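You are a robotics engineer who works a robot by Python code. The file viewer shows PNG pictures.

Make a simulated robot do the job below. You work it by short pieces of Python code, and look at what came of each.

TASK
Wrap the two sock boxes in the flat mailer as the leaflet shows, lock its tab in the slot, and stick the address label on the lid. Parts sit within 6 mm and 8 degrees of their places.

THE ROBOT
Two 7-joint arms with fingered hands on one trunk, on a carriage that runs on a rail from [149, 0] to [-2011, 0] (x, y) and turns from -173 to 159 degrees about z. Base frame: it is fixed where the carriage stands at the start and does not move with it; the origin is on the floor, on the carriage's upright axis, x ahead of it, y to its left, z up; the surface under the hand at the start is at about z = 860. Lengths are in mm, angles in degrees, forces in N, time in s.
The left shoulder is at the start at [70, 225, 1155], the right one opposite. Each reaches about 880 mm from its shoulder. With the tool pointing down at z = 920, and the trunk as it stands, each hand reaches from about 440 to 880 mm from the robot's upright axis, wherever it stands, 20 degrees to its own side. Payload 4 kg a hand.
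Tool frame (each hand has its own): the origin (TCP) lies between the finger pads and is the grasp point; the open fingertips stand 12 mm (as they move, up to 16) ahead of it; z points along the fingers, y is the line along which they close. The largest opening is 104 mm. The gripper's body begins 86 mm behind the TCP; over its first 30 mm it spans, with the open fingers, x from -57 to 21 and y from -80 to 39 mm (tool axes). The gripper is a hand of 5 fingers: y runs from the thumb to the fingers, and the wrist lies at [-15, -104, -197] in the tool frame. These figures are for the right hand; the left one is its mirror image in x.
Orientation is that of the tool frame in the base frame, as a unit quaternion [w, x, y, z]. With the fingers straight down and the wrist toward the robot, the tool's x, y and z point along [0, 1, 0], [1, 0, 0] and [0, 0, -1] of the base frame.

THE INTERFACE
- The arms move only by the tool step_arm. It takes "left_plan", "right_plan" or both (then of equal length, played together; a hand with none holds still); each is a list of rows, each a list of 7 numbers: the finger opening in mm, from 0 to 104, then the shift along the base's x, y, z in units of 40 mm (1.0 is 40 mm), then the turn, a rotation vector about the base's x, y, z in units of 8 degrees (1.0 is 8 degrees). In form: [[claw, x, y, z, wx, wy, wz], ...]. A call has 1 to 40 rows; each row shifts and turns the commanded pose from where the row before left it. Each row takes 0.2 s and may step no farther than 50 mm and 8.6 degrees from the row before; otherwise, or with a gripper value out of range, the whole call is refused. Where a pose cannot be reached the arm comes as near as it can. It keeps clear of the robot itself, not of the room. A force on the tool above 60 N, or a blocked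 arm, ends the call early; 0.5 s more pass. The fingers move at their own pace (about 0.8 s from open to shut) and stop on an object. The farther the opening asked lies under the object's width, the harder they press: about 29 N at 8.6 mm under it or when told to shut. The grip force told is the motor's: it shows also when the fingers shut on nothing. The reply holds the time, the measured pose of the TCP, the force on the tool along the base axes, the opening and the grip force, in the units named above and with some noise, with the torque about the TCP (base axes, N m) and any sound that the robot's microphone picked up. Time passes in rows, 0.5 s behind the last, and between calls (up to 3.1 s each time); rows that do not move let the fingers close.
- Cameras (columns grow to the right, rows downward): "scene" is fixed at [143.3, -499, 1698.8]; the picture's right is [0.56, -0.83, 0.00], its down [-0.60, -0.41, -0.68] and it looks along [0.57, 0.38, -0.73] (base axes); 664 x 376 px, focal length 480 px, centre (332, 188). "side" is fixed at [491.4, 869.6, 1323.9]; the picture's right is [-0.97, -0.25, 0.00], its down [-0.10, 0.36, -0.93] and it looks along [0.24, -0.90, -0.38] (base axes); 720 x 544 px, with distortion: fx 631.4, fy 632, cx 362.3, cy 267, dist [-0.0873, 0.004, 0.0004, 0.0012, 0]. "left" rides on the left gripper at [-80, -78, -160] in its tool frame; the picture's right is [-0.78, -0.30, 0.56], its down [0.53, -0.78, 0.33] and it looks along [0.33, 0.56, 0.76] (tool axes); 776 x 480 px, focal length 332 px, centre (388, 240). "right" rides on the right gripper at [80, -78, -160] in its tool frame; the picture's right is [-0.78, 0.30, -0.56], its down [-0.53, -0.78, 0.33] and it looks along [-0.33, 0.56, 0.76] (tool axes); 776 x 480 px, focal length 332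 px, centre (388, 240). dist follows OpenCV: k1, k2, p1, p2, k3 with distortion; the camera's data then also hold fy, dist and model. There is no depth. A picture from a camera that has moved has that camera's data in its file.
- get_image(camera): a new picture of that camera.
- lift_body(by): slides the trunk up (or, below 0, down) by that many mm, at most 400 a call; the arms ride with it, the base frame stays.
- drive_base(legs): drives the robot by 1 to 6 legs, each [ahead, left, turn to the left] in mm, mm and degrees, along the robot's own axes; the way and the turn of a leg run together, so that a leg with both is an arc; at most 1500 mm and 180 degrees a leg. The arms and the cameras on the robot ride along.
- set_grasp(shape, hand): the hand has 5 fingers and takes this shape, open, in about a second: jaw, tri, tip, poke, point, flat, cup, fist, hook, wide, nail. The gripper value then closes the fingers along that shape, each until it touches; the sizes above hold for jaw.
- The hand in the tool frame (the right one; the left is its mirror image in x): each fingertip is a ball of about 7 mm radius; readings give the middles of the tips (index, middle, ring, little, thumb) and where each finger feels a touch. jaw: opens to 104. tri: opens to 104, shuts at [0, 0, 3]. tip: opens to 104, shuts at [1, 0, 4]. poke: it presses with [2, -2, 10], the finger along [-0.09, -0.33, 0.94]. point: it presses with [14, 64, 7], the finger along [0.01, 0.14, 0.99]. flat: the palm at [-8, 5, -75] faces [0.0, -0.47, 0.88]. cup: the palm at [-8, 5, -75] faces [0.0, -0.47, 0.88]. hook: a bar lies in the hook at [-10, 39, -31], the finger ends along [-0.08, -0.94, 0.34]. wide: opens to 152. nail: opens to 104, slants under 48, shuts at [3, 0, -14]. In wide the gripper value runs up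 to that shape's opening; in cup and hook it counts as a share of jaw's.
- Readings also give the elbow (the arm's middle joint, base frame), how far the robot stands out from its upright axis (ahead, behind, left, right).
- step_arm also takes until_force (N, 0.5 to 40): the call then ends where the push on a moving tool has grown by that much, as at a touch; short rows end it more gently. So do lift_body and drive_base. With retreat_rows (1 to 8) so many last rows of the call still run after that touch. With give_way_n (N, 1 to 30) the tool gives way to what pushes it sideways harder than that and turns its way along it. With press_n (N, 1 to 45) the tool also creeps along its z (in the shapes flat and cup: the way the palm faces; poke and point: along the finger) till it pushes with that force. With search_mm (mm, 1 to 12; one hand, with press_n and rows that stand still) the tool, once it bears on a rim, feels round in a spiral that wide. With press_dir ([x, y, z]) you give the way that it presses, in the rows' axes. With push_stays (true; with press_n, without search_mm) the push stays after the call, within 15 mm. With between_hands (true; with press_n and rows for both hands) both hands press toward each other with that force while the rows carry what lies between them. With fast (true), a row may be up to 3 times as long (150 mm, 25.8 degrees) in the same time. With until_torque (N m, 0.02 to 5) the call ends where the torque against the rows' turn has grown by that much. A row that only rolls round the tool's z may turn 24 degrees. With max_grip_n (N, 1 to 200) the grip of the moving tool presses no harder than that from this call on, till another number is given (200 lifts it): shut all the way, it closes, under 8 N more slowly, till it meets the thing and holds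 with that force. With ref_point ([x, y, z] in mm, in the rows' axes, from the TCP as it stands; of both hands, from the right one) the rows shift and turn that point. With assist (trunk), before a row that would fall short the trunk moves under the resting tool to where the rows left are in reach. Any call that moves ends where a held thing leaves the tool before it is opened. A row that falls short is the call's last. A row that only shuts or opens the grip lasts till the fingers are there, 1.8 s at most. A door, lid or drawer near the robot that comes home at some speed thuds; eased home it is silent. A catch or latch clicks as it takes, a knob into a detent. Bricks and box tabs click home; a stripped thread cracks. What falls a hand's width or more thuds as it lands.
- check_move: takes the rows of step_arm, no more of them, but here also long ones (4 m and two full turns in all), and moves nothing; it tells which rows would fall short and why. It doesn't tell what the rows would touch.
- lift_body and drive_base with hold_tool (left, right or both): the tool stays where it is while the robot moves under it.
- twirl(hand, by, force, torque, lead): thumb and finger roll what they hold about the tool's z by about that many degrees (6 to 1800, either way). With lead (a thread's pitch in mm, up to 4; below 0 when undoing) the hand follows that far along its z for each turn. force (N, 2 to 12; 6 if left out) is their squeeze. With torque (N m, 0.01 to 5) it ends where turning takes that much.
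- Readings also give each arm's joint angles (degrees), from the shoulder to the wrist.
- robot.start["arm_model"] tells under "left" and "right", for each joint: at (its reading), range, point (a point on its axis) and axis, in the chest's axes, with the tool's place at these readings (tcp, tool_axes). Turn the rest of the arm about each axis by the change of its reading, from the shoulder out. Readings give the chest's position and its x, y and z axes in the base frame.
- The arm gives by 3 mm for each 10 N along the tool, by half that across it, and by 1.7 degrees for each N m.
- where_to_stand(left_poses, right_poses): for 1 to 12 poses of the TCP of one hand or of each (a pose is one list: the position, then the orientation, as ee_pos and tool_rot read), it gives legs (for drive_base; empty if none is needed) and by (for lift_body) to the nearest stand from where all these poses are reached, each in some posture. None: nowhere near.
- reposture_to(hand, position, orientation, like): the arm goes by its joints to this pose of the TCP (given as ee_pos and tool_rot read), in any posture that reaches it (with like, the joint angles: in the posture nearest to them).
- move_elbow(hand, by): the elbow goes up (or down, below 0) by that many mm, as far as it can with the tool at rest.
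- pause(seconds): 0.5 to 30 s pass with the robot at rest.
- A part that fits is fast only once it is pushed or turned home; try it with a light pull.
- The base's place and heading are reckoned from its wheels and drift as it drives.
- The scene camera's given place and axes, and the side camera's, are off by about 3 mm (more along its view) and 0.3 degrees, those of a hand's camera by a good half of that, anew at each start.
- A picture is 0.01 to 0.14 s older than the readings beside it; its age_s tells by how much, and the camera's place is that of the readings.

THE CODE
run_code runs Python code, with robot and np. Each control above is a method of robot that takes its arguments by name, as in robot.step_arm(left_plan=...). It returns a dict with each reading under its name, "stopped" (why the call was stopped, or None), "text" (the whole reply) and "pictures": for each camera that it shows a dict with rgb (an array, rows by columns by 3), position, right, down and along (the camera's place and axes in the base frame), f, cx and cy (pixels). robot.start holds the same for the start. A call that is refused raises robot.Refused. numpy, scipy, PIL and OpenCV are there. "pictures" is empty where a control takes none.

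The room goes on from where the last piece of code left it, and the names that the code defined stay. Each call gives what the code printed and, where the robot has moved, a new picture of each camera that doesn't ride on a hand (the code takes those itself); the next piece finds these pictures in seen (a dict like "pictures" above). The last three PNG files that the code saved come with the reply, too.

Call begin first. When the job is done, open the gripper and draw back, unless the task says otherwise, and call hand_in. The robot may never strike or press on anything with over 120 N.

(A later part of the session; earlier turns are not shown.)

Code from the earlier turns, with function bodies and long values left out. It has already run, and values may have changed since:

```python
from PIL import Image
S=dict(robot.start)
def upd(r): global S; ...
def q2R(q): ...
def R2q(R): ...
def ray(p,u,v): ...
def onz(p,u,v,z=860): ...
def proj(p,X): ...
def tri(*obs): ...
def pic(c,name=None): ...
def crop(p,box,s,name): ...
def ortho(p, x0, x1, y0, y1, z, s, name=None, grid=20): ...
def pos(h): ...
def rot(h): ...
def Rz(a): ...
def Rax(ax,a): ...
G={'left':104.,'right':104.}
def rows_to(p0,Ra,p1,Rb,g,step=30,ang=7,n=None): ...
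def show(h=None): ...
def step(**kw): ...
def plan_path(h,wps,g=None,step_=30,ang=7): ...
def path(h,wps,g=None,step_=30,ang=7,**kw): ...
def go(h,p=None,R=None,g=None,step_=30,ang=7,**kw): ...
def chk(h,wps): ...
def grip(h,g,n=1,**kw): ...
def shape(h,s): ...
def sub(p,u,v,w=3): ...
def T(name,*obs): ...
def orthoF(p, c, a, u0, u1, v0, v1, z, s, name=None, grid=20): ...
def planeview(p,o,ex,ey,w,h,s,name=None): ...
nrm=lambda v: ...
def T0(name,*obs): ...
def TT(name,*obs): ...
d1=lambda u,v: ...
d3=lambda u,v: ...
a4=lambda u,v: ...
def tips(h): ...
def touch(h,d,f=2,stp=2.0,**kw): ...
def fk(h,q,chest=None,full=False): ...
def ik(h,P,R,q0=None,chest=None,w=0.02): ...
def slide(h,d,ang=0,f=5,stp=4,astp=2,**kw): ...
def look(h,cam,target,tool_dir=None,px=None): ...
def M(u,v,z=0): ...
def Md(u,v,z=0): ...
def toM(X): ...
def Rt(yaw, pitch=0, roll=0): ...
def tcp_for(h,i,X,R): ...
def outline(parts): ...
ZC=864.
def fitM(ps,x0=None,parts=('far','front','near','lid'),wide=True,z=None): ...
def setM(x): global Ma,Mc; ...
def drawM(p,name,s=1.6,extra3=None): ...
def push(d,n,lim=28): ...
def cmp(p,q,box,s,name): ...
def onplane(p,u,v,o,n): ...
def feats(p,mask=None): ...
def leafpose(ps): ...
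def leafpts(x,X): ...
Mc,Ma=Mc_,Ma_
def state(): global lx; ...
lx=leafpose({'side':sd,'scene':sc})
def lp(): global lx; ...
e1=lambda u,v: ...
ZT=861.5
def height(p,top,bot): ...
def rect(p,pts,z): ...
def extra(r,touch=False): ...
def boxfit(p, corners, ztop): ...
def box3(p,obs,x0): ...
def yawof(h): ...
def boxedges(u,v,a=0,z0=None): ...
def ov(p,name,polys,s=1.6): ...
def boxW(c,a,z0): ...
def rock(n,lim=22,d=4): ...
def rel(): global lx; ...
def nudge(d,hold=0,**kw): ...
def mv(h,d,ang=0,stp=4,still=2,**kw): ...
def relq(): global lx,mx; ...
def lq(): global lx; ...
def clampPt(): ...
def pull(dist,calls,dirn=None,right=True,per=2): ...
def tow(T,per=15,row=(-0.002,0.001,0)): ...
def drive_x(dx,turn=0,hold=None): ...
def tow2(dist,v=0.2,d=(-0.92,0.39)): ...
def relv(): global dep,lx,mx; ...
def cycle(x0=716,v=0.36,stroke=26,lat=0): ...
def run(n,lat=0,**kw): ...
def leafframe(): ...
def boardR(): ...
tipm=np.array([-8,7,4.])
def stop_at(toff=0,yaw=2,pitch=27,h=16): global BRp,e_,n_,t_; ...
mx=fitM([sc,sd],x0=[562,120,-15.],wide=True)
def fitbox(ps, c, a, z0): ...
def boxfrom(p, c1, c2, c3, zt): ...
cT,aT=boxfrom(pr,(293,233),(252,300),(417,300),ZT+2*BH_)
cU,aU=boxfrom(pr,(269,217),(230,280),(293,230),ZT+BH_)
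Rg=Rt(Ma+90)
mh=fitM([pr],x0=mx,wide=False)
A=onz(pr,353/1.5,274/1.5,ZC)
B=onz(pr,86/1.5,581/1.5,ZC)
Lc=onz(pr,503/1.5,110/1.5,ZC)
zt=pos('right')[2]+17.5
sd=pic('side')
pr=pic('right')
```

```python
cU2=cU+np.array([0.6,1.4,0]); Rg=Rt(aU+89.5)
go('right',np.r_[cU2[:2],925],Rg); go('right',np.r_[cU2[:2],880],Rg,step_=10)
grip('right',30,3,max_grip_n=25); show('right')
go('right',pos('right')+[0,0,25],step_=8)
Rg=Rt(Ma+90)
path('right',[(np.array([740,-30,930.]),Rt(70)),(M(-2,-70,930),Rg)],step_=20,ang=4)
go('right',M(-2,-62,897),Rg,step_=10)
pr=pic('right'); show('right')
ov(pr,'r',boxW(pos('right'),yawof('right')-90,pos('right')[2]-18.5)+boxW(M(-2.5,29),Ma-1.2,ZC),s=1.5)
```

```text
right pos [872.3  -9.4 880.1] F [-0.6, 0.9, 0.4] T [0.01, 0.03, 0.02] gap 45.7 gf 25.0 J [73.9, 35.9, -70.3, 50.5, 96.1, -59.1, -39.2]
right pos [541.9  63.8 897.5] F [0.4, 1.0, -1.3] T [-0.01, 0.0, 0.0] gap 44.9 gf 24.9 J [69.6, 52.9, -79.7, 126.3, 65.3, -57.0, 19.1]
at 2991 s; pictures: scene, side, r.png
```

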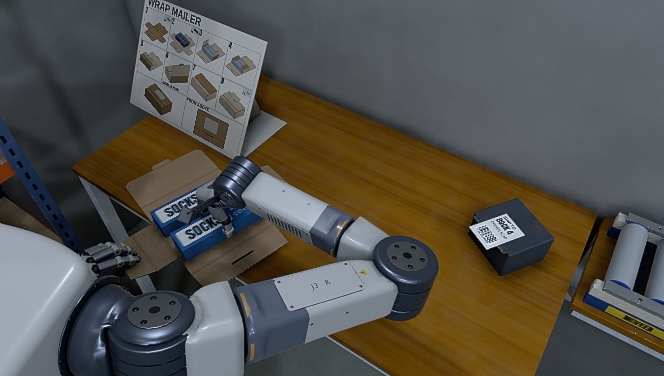

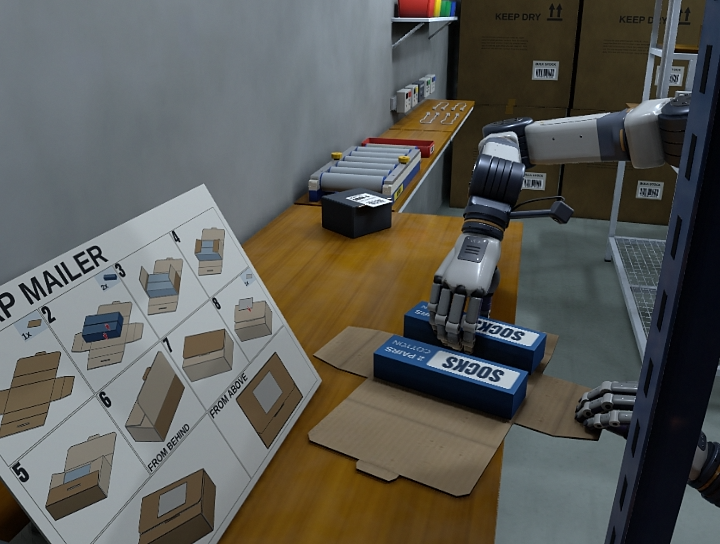

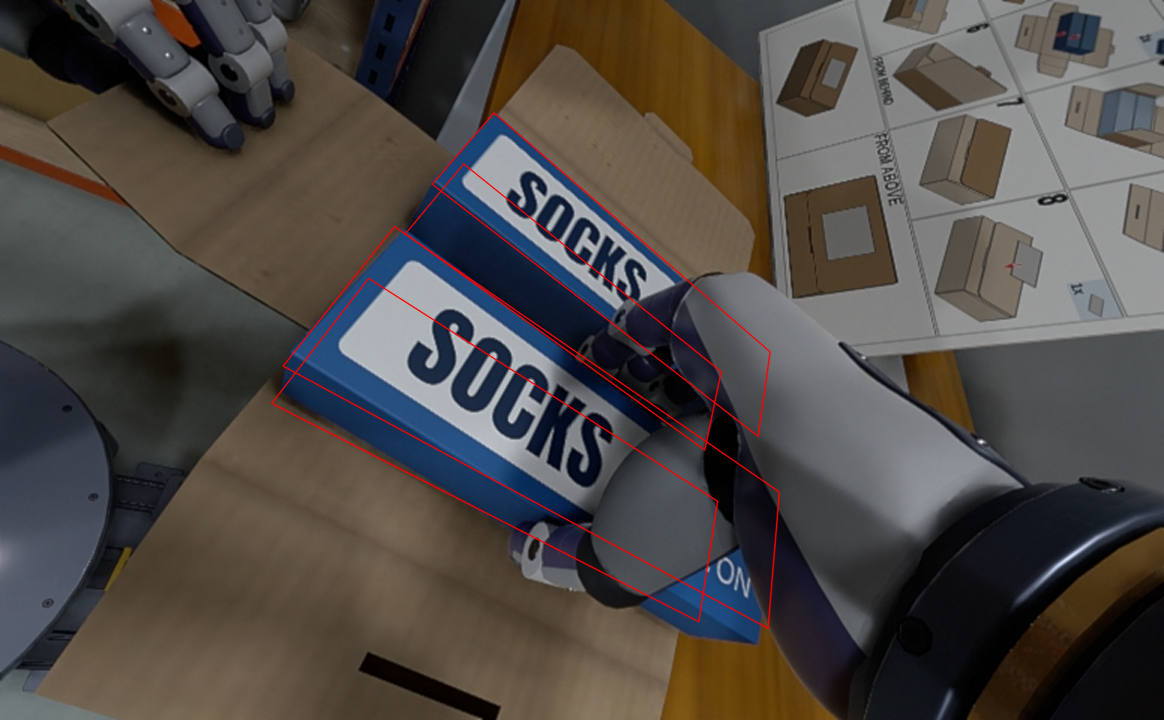

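```python
touch('right',[0,0,-20],f=1.3,stp=1)
grip('right',62,3); go('right',pos('right')+[0,0,60],step_=10)
drive_x(-70,hold='both')
pr=pic('right')
Rq=Rt(Ma+89,20)
G['right']=0
tp=M(-2,-90.5-7-16,ZC+22)-Rq@tipm
path('right',[(tp+[0,0,55],Rq)],g=0); go('right',tp,Rq,step_=10)
pr=pic('right'); show('right')
ov(pr,'r',boxW(M(-1,-63),Ma-1.5,ZC)+boxW(M(-2.5,29),Ma-1.2,ZC),s=1.5)
```

```text
> stopped in row 15 (right hand): the force on the tool changed by as much as was asked; the commanded pose now lies on the row's line, as far along as the tool got
touch: stopped in row 15 (right hand): the force on the tool changed by as much as was asked; the commanded pose now lies on the row's line, as far along as the tool got [541.7  64.  884.2] F [0.4, 0.2, 0.0]
None [26.5, 5.1, 19.9] [-133.7, 265.9, 855.6] [463.6, -350.8, 1104.4]
right pos [520.1   9.6 888.7] F [0.6, -1.1, -0.3] T [0.01, 0.01, -0.01] gap 0.0 gf 24.9 J [54.2, 71.4, -73.6, 123.8, 76.2, -24.5, -5.8]
at 3003 s; pictures: scene, side, r.png
```

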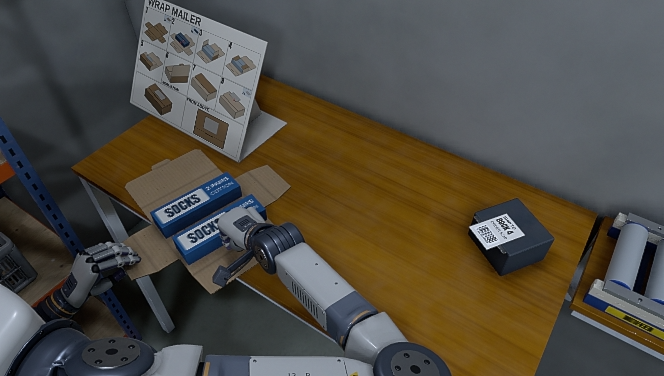

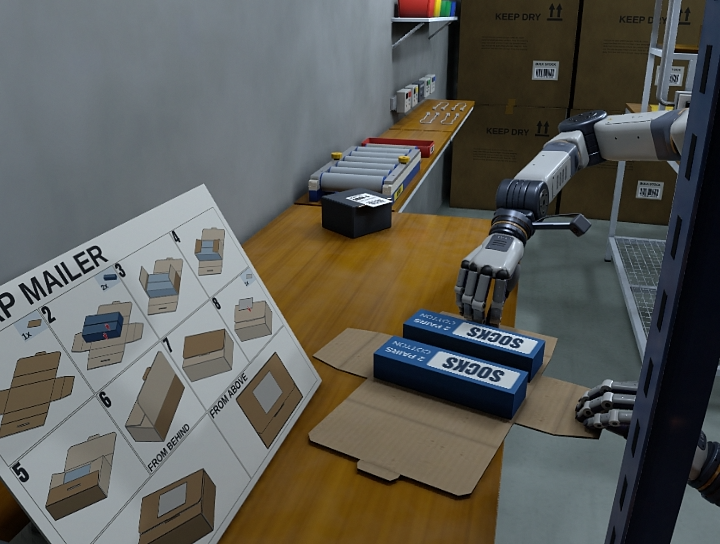

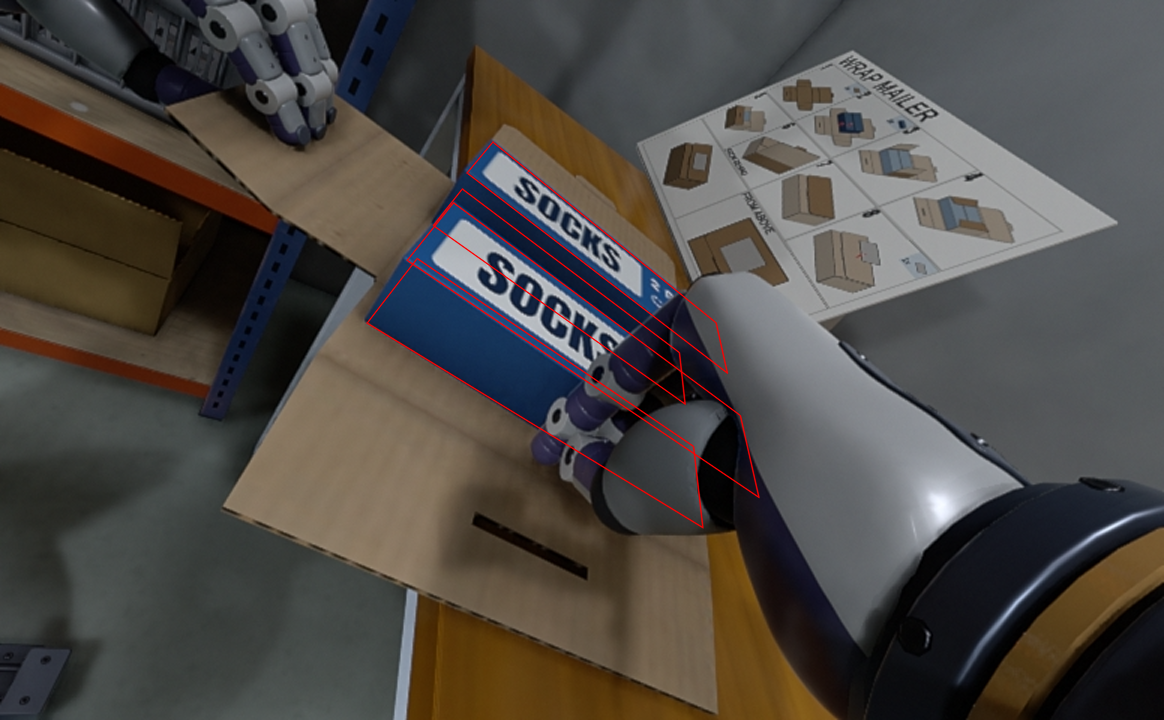

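```python
vd=Rz(Ma-1.2)@np.array([0,1.,0])
mv('right',vd*34,stp=2.5,still=1); print(S['right_touch'])
pr=pic('right'); sd=pic('side')
ov(pr,'r',boxW(M(-1,-38),Ma-1.5,ZC)+boxW(M(-2.5,29),Ma-1.2,ZC),s=2.5); Image.open('r.png').crop((500,200,1300,900)).save('r.png')
crop(sd,(340,280,580,440),4,'d')
```

```text
[530.5  40.5 887.2] [-0.07, 0.1, -0.25] [-0.01, -0.03, 0.03]
[[5.8, 26.2, 4.5], [-11.1, 25.6, 3.9], [-27.7, 25.2, 0.0], [-42.7, 24.2, -12.4], [0.0, -30.1, 2.0]]
at 3007 s; pictures: scene, side, r.png, d.png
```

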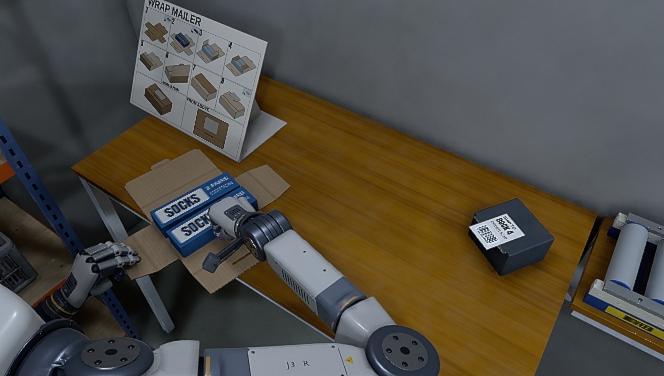

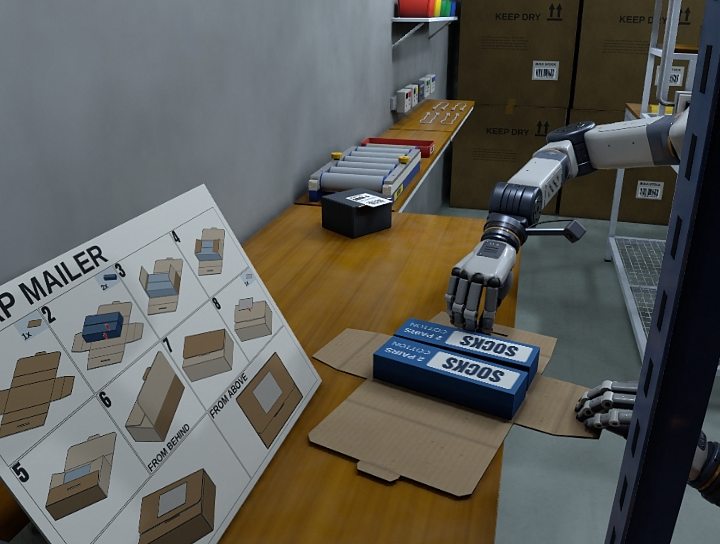

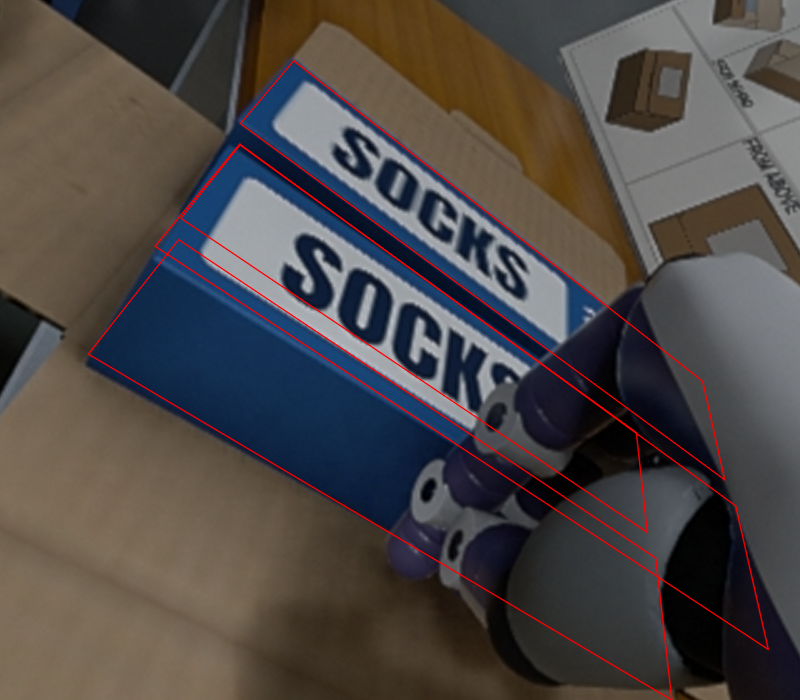

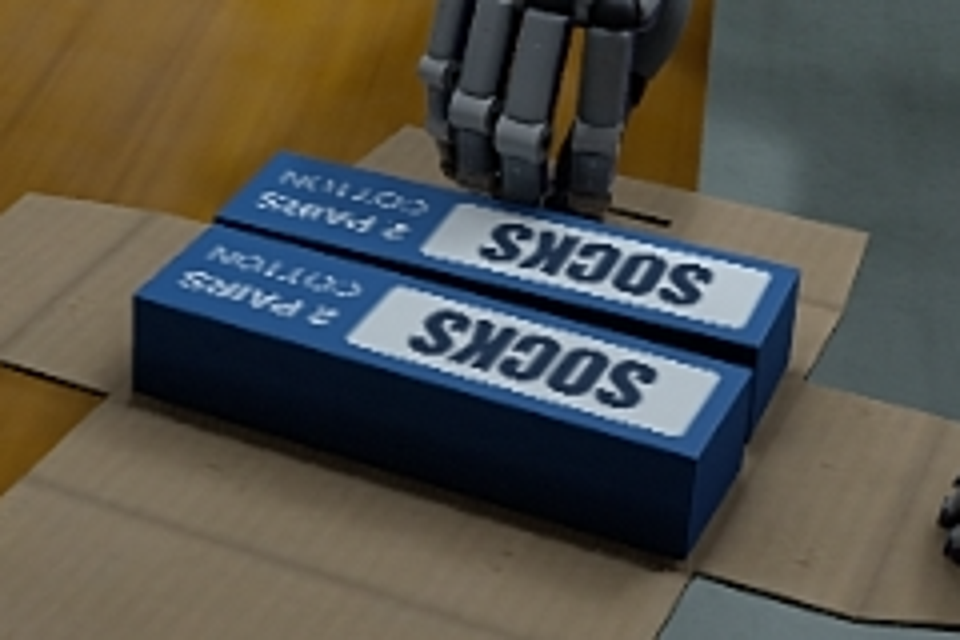

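```python
mv('right',vd*8.5,ang=-2,stp=1.5,still=1)
go('right',pos('right')-vd*8+[0,0,80],step_=15)
pr=pic('right','r0')
lq(); BRp,e_,t_,Rb=boardR(); gp=BRp+e_*150+t_*20
wps=[(np.array([700,-60,1030.]),Rt(62)),(gp-t_*150+[-20,0,25],Rb),(gp-t_*60,Rb),(gp,Rb),(gp+[70,-115,0],Rz(-4)@Rb)]
r=robot.check_move(right_plan=plan_path('right',wps,56,100,20)[:40]); print(r['text'][:300])
```

```text
[531.   49.8 887.6] [-0.07, 0.1, -0.25] [0.0, -0.01, -0.01]
every row is in reach
right fingertips at the last pose, as now bent (base frame): [[878.0, 87.0, 1002.0], [872.0, 89.0, 985.0], [865.0, 87.0, 970.0], [858.0, 75.0, 957.0], [883.0, 82.0, 991.0]]
at 3010 s; pictures: scene, side, r0.png
```

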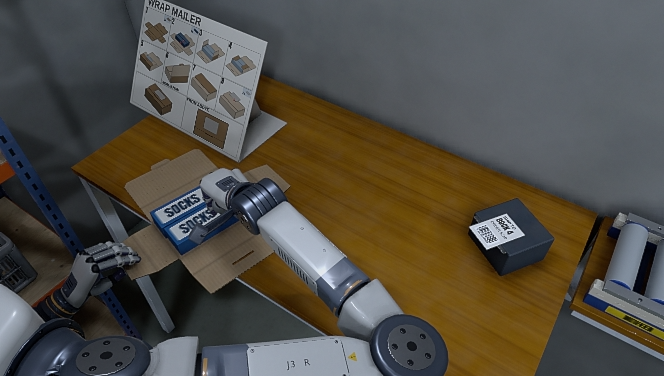

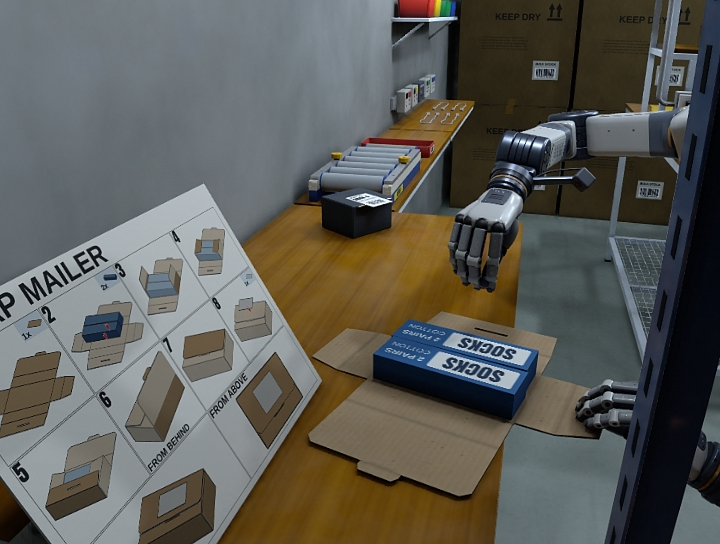

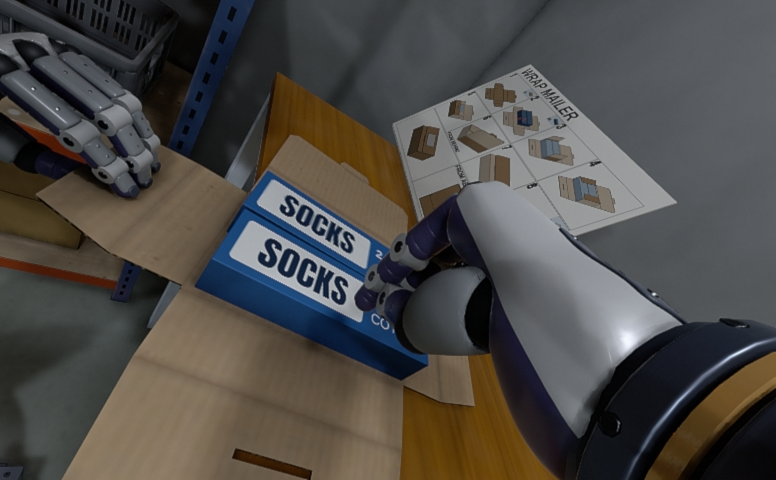

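```python
path('right',wps[:3],g=56,step_=35,ang=8)
go('right',gp+t_*4,Rb,step_=15)
grip('right',0,2,max_grip_n=25); lq(); print(lx)
go('right',pos('right')+[45,-5,0],Rz(-3)@Rb,step_=4); lq(); print(lx,S['right_wrist_force'])
go('right',pos('right')+[32,-25,0],Rz(-6)@Rb,step_=4); lq(); print(lx,S['right_wrist_force'])
go('right',pos('right')+[0,-45,0],Rz(-7)@Rb,step_=4); lq(); print(lx,S['right_wrist_force'])
```

```text
[-76.2 114.4  -0.1   0.    0.    3.3]
  pos err [-0.7 -0.8  3.3]
[-31.8 102.3   2.4   0.    0.8   8.7] [-2.1, -0.3, 2.1]
[ 0.9 75.   2.9  0.   1.  11.4] [-2.0, 0.9, 2.9]
[ 1.7 31.2  2.1  0.   0.7 10. ] [1.2, 1.3, -0.1]
at 3028 s; pictures: scene, side
```

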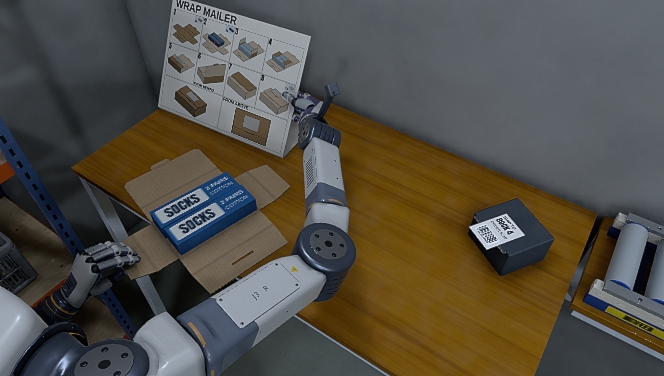

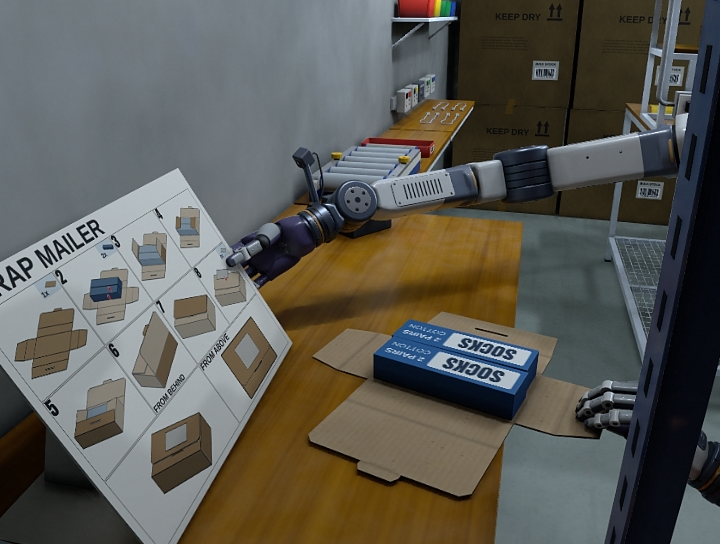

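```python
go('right',pos('right')+[-4,-42,0],Rz(-8)@Rb,step_=4); lq(); print(lx,S['right_wrist_force'])
grip('right',50,3); lq(); print(lx); BRp,e_,t_,Rb=boardR()
go('right',pos('right')-t_*70+[-10,0,10],step_=15)
wps=[(np.array([780,-110,1050.]),rot('right')),(np.array([700,-90,1030.]),Rt(60))]
r=robot.check_move(right_plan=plan_path('right',wps,56,100,20)[:40]); print(r['text'][:200])
if 'every row' in r['text']: path('right',wps,step_=35,ang=8)
lq(); print(lx); show()
```

```text
[-3.6 -9.5  2.8  0.   0.9  8.5] [0.3, 1.5, 0.5]
[-2.  -9.3  0.1  0.   0.1  8.7]
every row is in reach
right fingertips at the last pose, as now bent (base frame): [[711.0, -61.0, 1025.0], [726.0, -69.0, 1025.0], [740.0, -78.0, 1029.0], [753.0, -83.0, 1041.0], [683.0, -120.0, 1026
[-2.  -9.4  0.1 -0.   0.   8.6]
left pos [386.3 164.5 866. ] F [-0.2, 0.4, 0.0] T [0.14, -0.07, -0.03] gap 0.1 gf 25.0 J [-26.3, 15.2, -21.6, 116.7, -15.8, 27.9, 20.2]
right pos [ 698.9  -91.8 1030.7] F [-0.5, 0.2, -0.9] T [-0.01, -0.01, 0.0] gap 49.9 gf 0.1 J [77.0, 60.6, -59.3, 90.0, 91.6, -72.7, -13.2]
at 3039 s; pictures: scene, side
```

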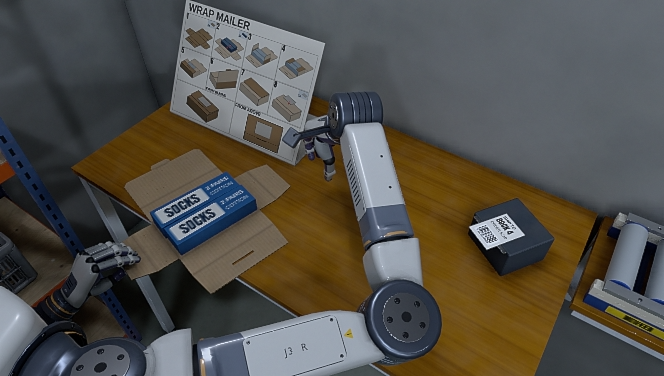

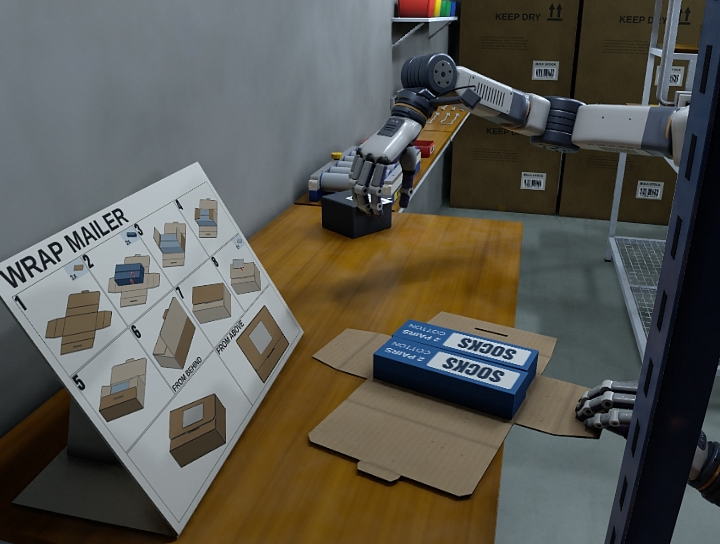

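```python
sc=pic('scene'); sd=pic('side'); mx=fitM([sc,sd],x0=mx,wide=False); setM(mx); print(mx,toM(pos('left')),yawof('left'))
def arc(h,P0,axis,angs,p=None,R=None,rot_frac=1):
    p=pos(h) if p is None else p; R=rot(h) if R is None else R
    return [(P0+Rax(axis,a)@(p-P0),Rax(axis,a*rot_frac)@R) for a in angs]
vax=M(0,1)-M(0,0); uax=M(1,0)-M(0,0)
W=arc('left',M(-100.5,0,864),vax,range(10,101,10))
chk('left',W)
Rh=Rt(Ma+90)
go('right',M(45,0,950),Rh,g=44); go('right',M(45,0,918),Rh,step_=10)
touch('right',[0,0,-12],f=2,stp=1); mv('right',[0,0,-2.5],still=3); print(S['right_touch'])
```

```text
[558.6 124.5 -14.6] [-176.8   -4.6  866. ] -17.123582799831787
every row is in reach
left fingertips at the last pose, as now bent (base frame): [[478.0, 135.0, 934.0], [481.0, 151.0, 934.0], [487.0, 166.0, 938.0], [495.0, 180.0, 949.0], [468.0, 143.0, 940.0]]
   > stopped in row 8 (right hand): the force on the tool changed by as much as was asked; the commanded pose now lies on the row's line, as far along as the tool got
touch: stopped in row 8 (right hand): the force on the tool changed by as much as was asked; the commanded pose now lies on the row's line, as far along as the tool got [601.5 113.5 912.7] F [0.2, 0.2, 1.3]
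[601.1 112.7 912.5] [0.0, -0.35, 3.99] [0.0, 0.06, -0.02]
[[10.1, 31.0, 11.4], None, None, None, [3.7, -33.5, 11.7]]
at 3045 s; pictures: scene, side
```

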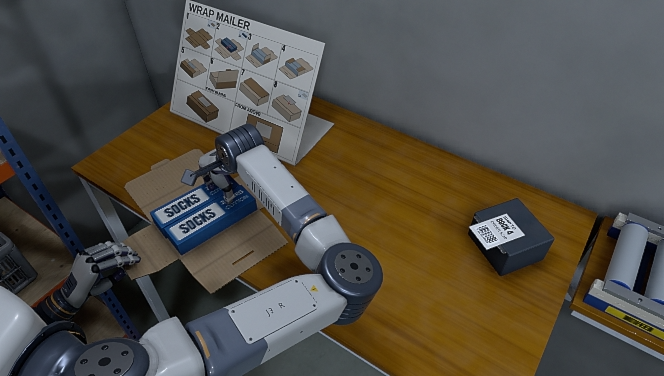

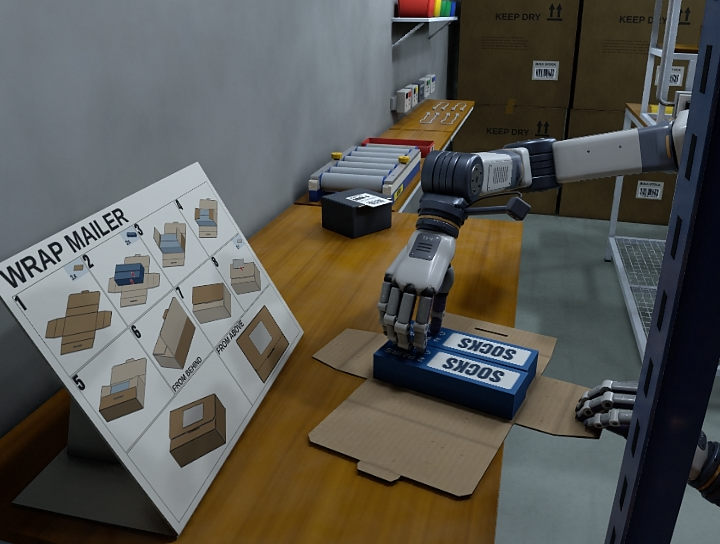

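```python
mv('right',[0,0,-3],still=3)
P0=M(-100.5,0,864)
def fold_read(h):
    step(**{h+'_plan':[[G[h],0,0,0,0,0,0]]*4})
    F=np.array(S[h+'_mean force']); T=np.array(S[h+'_wrist_torque'])
    return F,T,(T+np.cross((pos(h)-P0)/1000,F))
for i,w in enumerate(W[:9]):
    r=path('left',[w],step_=8,ang=4)
    F,T,Tm=fold_read('left'); print((i+1)*10,np.round(toM(pos('left')),1),'F',F,'M_v',round(Tm@vax,3))
    if r['stopped'] or np.linalg.norm(F)>12: break
pic('left','l'); pic('right','r')
```

```text
[601.  113.2 912.6] [0.24, -0.26, 9.59] [-0.2, 0.11, -0.04]
10 [-175.3   -5.8  879.8] F [ 0.5 -0.  -0.3] M_v -0.069
20 [-170.6   -2.5  890.7] F [ 1.2 -0.1 -1.6] M_v -0.098
30 [-164.3   -6.5  902.6] F [ 2.1 -0.8 -2.7] M_v -0.104
40 [-158.8   -3.6  914. ] F [ 3.1 -0.9 -3.9] M_v -0.093
50 [-147.2   -4.5  923.8] F [ 2.  -0.5 -3.9] M_v -0.133
60 [-138.4   -5.3  931.1] F [ 1.4 -0.9 -4.3] M_v -0.128
70 [-123.9   -3.6  937. ] F [-0.1 -1.  -4.3] M_v -0.131
80 [-113.3   -4.3  940. ] F [-0.2 -1.3 -4.4] M_v -0.085
90 [-98.4  -4.4 941.5] F [-1.   0.1 -4.4] M_v -0.094
at 3067 s; pictures: scene, side, l.png, r.png
```

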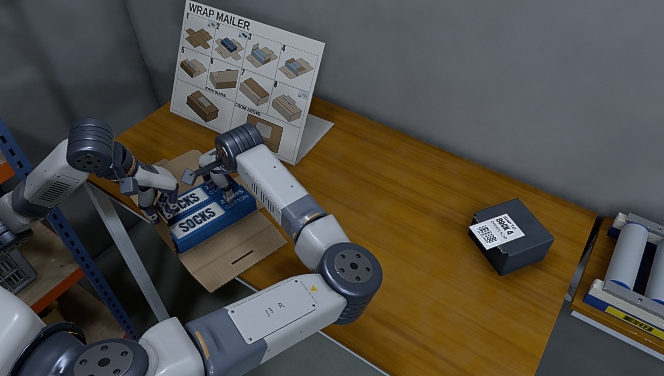

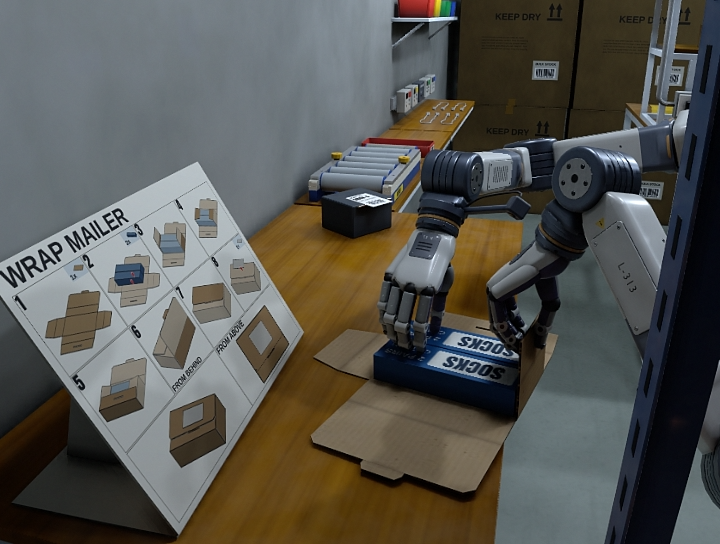

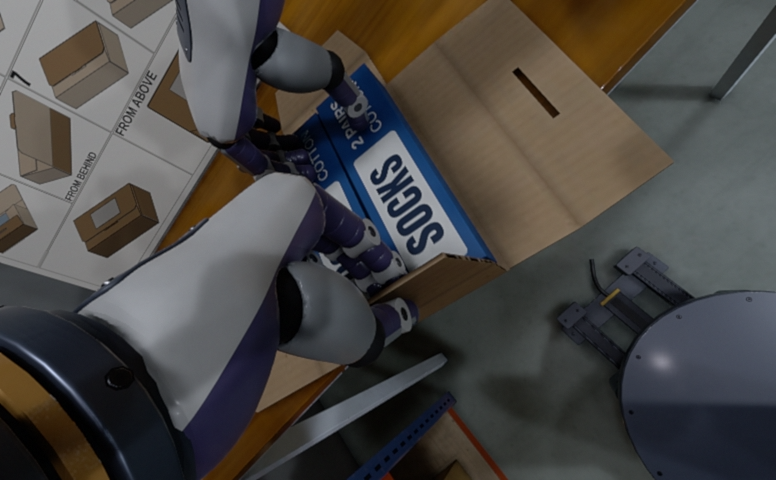

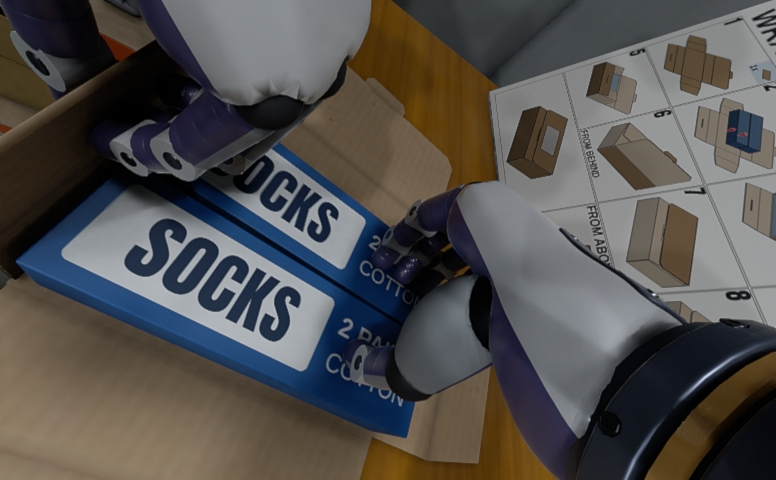

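```python
mv('left',[0,0,-2],still=1)
grip('left',70,4)
sd=pic('side'); crop(sd,(420,260,620,460),4,'d0')
go('left',pos('left')-uax*25+[0,0,55],step_=10)
upd(robot.pause(seconds=2))
sd=pic('side'); crop(sd,(420,260,620,460),4,'d'); pl=pic('left','l'); show()
```

```text
[463.3 143.8 937.6] [-1.0, 0.08, -4.4] [-0.04, 0.0, -0.23]
left pos [439.3 151.  993.9] F [0.7, -0.1, -0.3] T [0.02, 0.01, -0.04] gap 69.5 gf 0.0 J [65.6, 16.9, -53.6, 115.9, 59.3, -109.1, 44.4]
right pos [600.7 112.5 912.1] F [-0.9, 0.7, 9.7] T [-0.08, 0.06, -0.04] gap 44.3 gf 0.0 J [68.9, 39.6, -68.8, 97.2, 76.2, -61.9, -2.6]
at 3075 s; pictures: scene, side, d0.png, d.png, l.png
```

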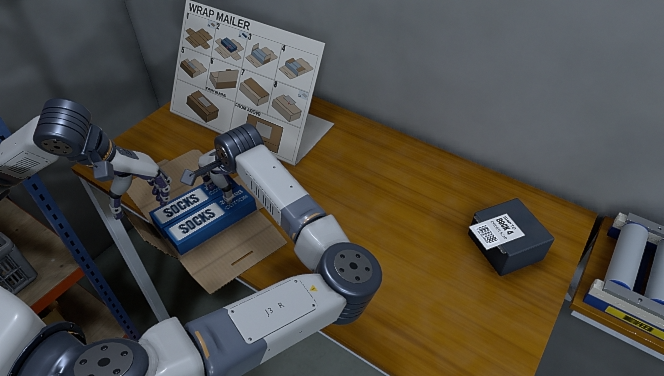

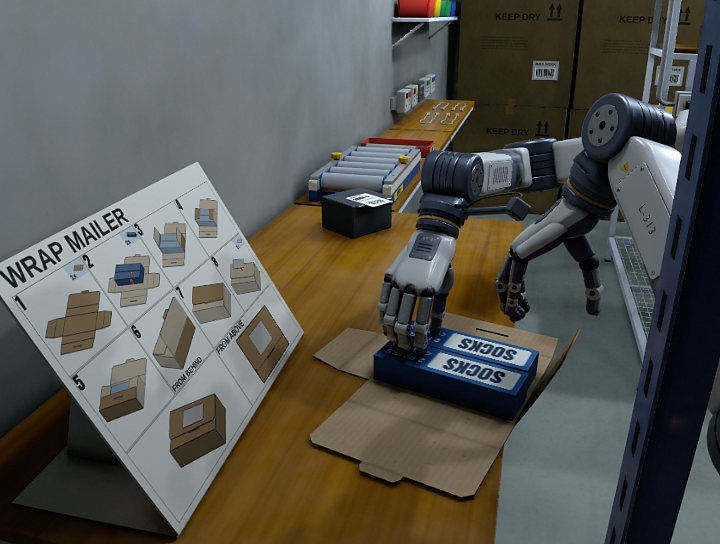

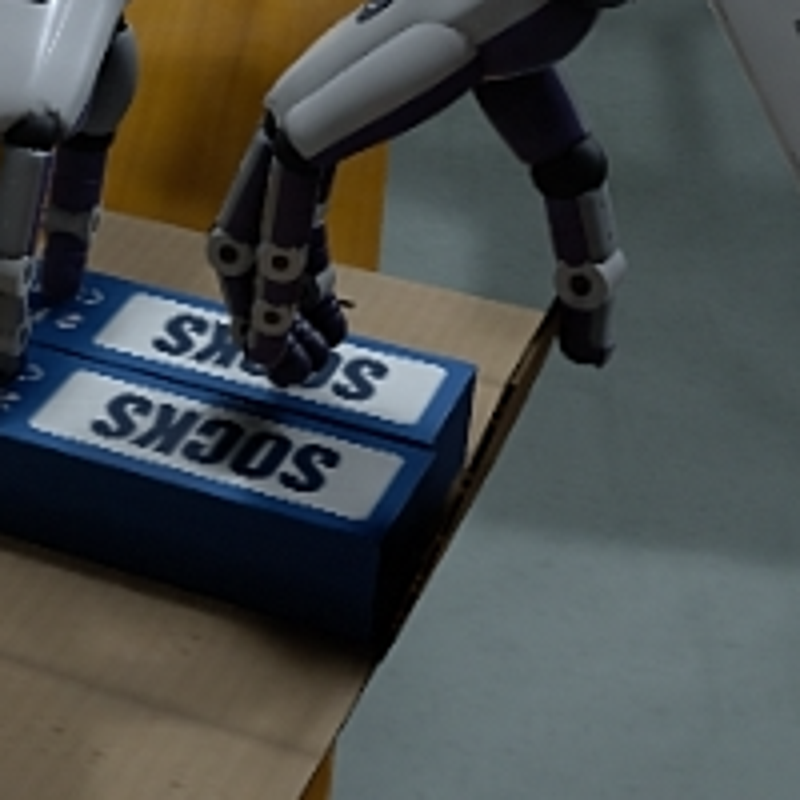

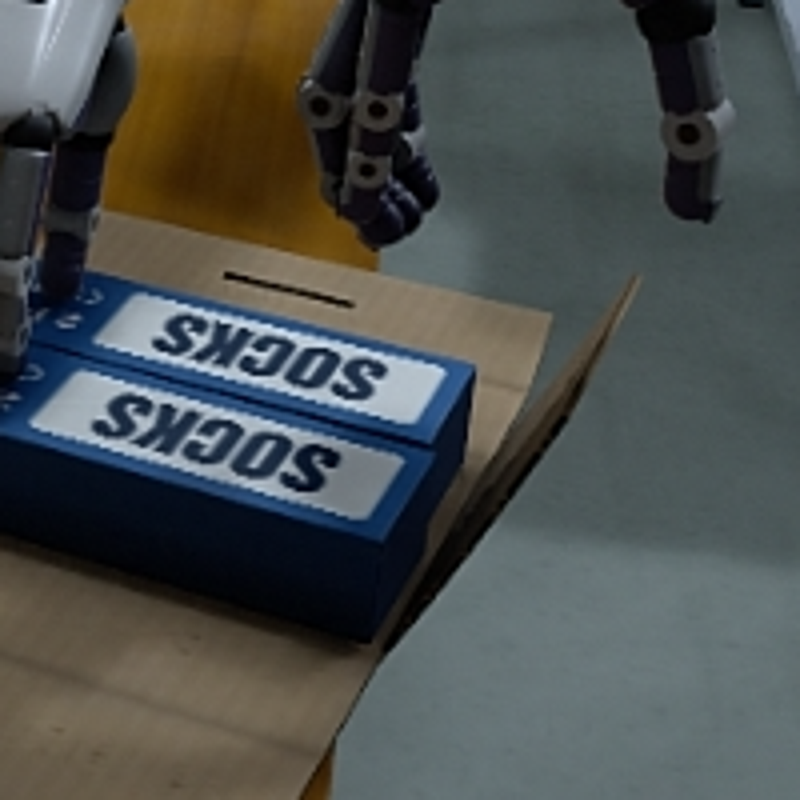

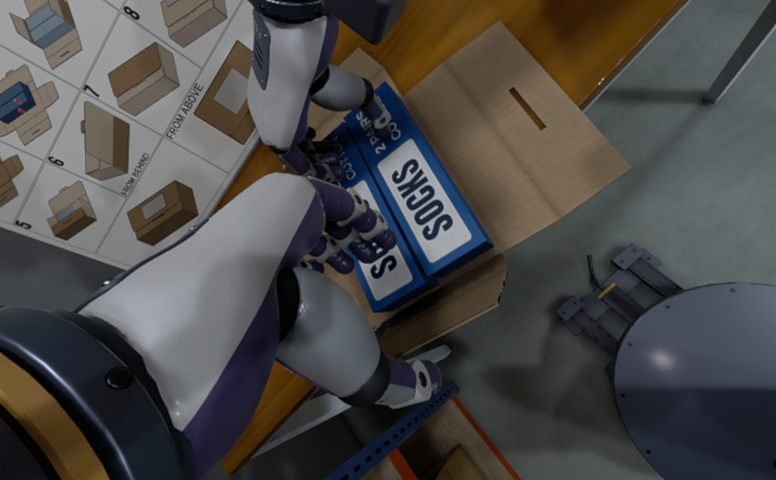

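```python
ZH=863.0
def chain(kind,angs):
    # returns list of (origin r,z , direction angle) for the panels of one side
    r0,Ls={'N':(101,[49,50.5]),'F':(101,[49,50.5]),'front':(63.7,[51.3,62]),'back':(63.7,[54.8,96,15.5])}[kind]
    out=[];r,z,a=r0,ZH,0
    for L,t in zip(Ls,angs):
        a+=t; out.append((r,z,a,L)); r+=L*np.cos(np.radians(a)); z+=L*np.sin(np.radians(a))
    return out
def PP(kind,angs,i,s,w,off=0):
    # point on panel i at distance s from its hinge, lateral w, off toward the inner face
    r,z,a,L=chain(kind,angs)[i]; c,sn=np.cos(np.radians(a)),np.sin(np.radians(a))
    r+=s*c-off*sn; z+=s*sn+off*c
    return {'N':lambda:M(-r,w,z),'F':lambda:M(r,w,z),'front':lambda:M(w,-r,z),'back':lambda:M(w,r,z)}[kind]()
SH={'N':[[(0,-61),(49,-61),(49,61),(0,61),(0,-61)],[(0,-61),(50.5,-49),(50.5,49),(0,61)]],
    'front':[[(0,-101.5),(51.3,-101.5),(51.3,101.5),(0,101.5),(0,-101.5)],[(0,-101.5),(62,-101.5),(62,101.5),(0,101.5)]],
    'back':[[(0,-101.5),(54.8,-101.5),(54.8,101.5),(0,101.5),(0,-101.5)],[(0,-101.5),(85.5,-101.5),(96,-91),(96,91),(85.5,101.5),(0,101.5)],[(0,-25),(10,-25),(15.5,-20),(15.5,20),(10,25),(0,25)]]}
SH['F']=SH['N']
A=dict(N=[57,0],F=[0,0],front=[0,0],back=[0,0,0])
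def polys(A,kinds=None):
    o=[]
    for kd,an in A.items():
        if kinds and kd not in kinds: continue
        for i,sh in enumerate(SH[kd]): o.append([PP(kd,an,i,s,w) for s,w in sh])
        if kd=='front': o.append([PP(kd,an,1,s,w) for s,w in [(29.5,-26),(34.5,-26),(34.5,26),(29.5,26),(29.5,-26)]])
    return o
def ovc(p,name,pol,s=3,pad=30,box=None):
    ov(p,name,pol,s=s)
    if box is None:
        uv=np.vstack([proj(p,o) for o in pol]); H,W_=p['rgb'].shape[:2]
        box=(max(0,uv[:,0].min()-pad),max(0,uv[:,1].min()-pad),min(W_,uv[:,0].max()+pad),min(H,uv[:,1].max()+pad))
    Image.open(name+'.png').crop(tuple(int(b*s) for b in box)).save(name+'.png')
for th in (52,56,60,64): print(th,proj(sd,[PP('N',[th,0],1,50.5,-49)]),proj(pl,[PP('N',[th,0],1,50.5,-49)]))
ovc(sd,'d',polys(A),s=3)
```

```text
52 [[590.2 338.5]] [[515.5 326. ]]
56 [[586.2 334.6]] [[509.6 318.2]]
60 [[581.9 331. ]] [[503.6 309.9]]
64 [[577.4 327.7]] [[497.4 301.1]]
at 3075 s; pictures: d.png
```

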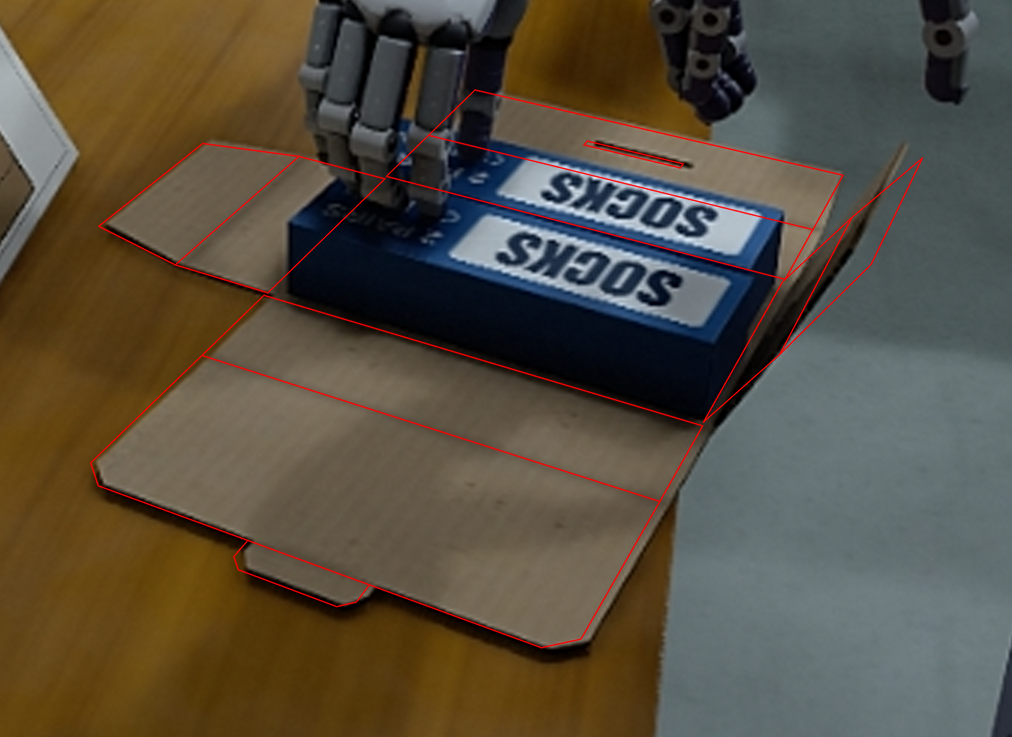

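```python
go('right',pos('right')+[0,0,40],step_=10)
path('right',[(np.array([620,-150,1020.]),Rt(55))],g=44)
go('left',pos('left')+[0,0,10],Rt(-15,12))
drive_x(-110,turn=-20,hold='both'); show()
A['N']=[60,4]
pl=pic('left'); sd=pic('side'); sc=pic('scene')
mx=fitM([sc,sd],x0=mx,parts=('far','front','lid'),wide=False); setM(mx); print(mx)
print(fitM([pl],x0=mx,parts=('far','front','lid'),wide=False))
ov(pl,'l',polys(A),s=1.5)
```

```text
pos err [ 1.2 -1.1 -6.2]
None [-83.4, -2.0, 0.1] [193.0, 465.3, 1029.7] [293.3, -373.2, 1129.8]
left pos [ 441.8  149.6 1004.4] F [-0.8, 0.5, 0.4] T [-0.02, 0.03, 0.01] gap 69.5 gf 0.0 J [55.8, 47.5, -45.7, 128.9, 43.7, -85.3, 47.4]
right pos [ 620.2 -148.3 1021.3] F [0.6, 0.4, 0.3] T [0.01, 0.0, -0.02] gap 44.3 gf 0.1 J [83.7, 28.7, -63.9, 60.9, 89.7, -73.6, -26.3]
[556.7 125.  -14.4]
[557.4 122.9 -14.3]
at 3086 s; pictures: scene, side, l.png
```

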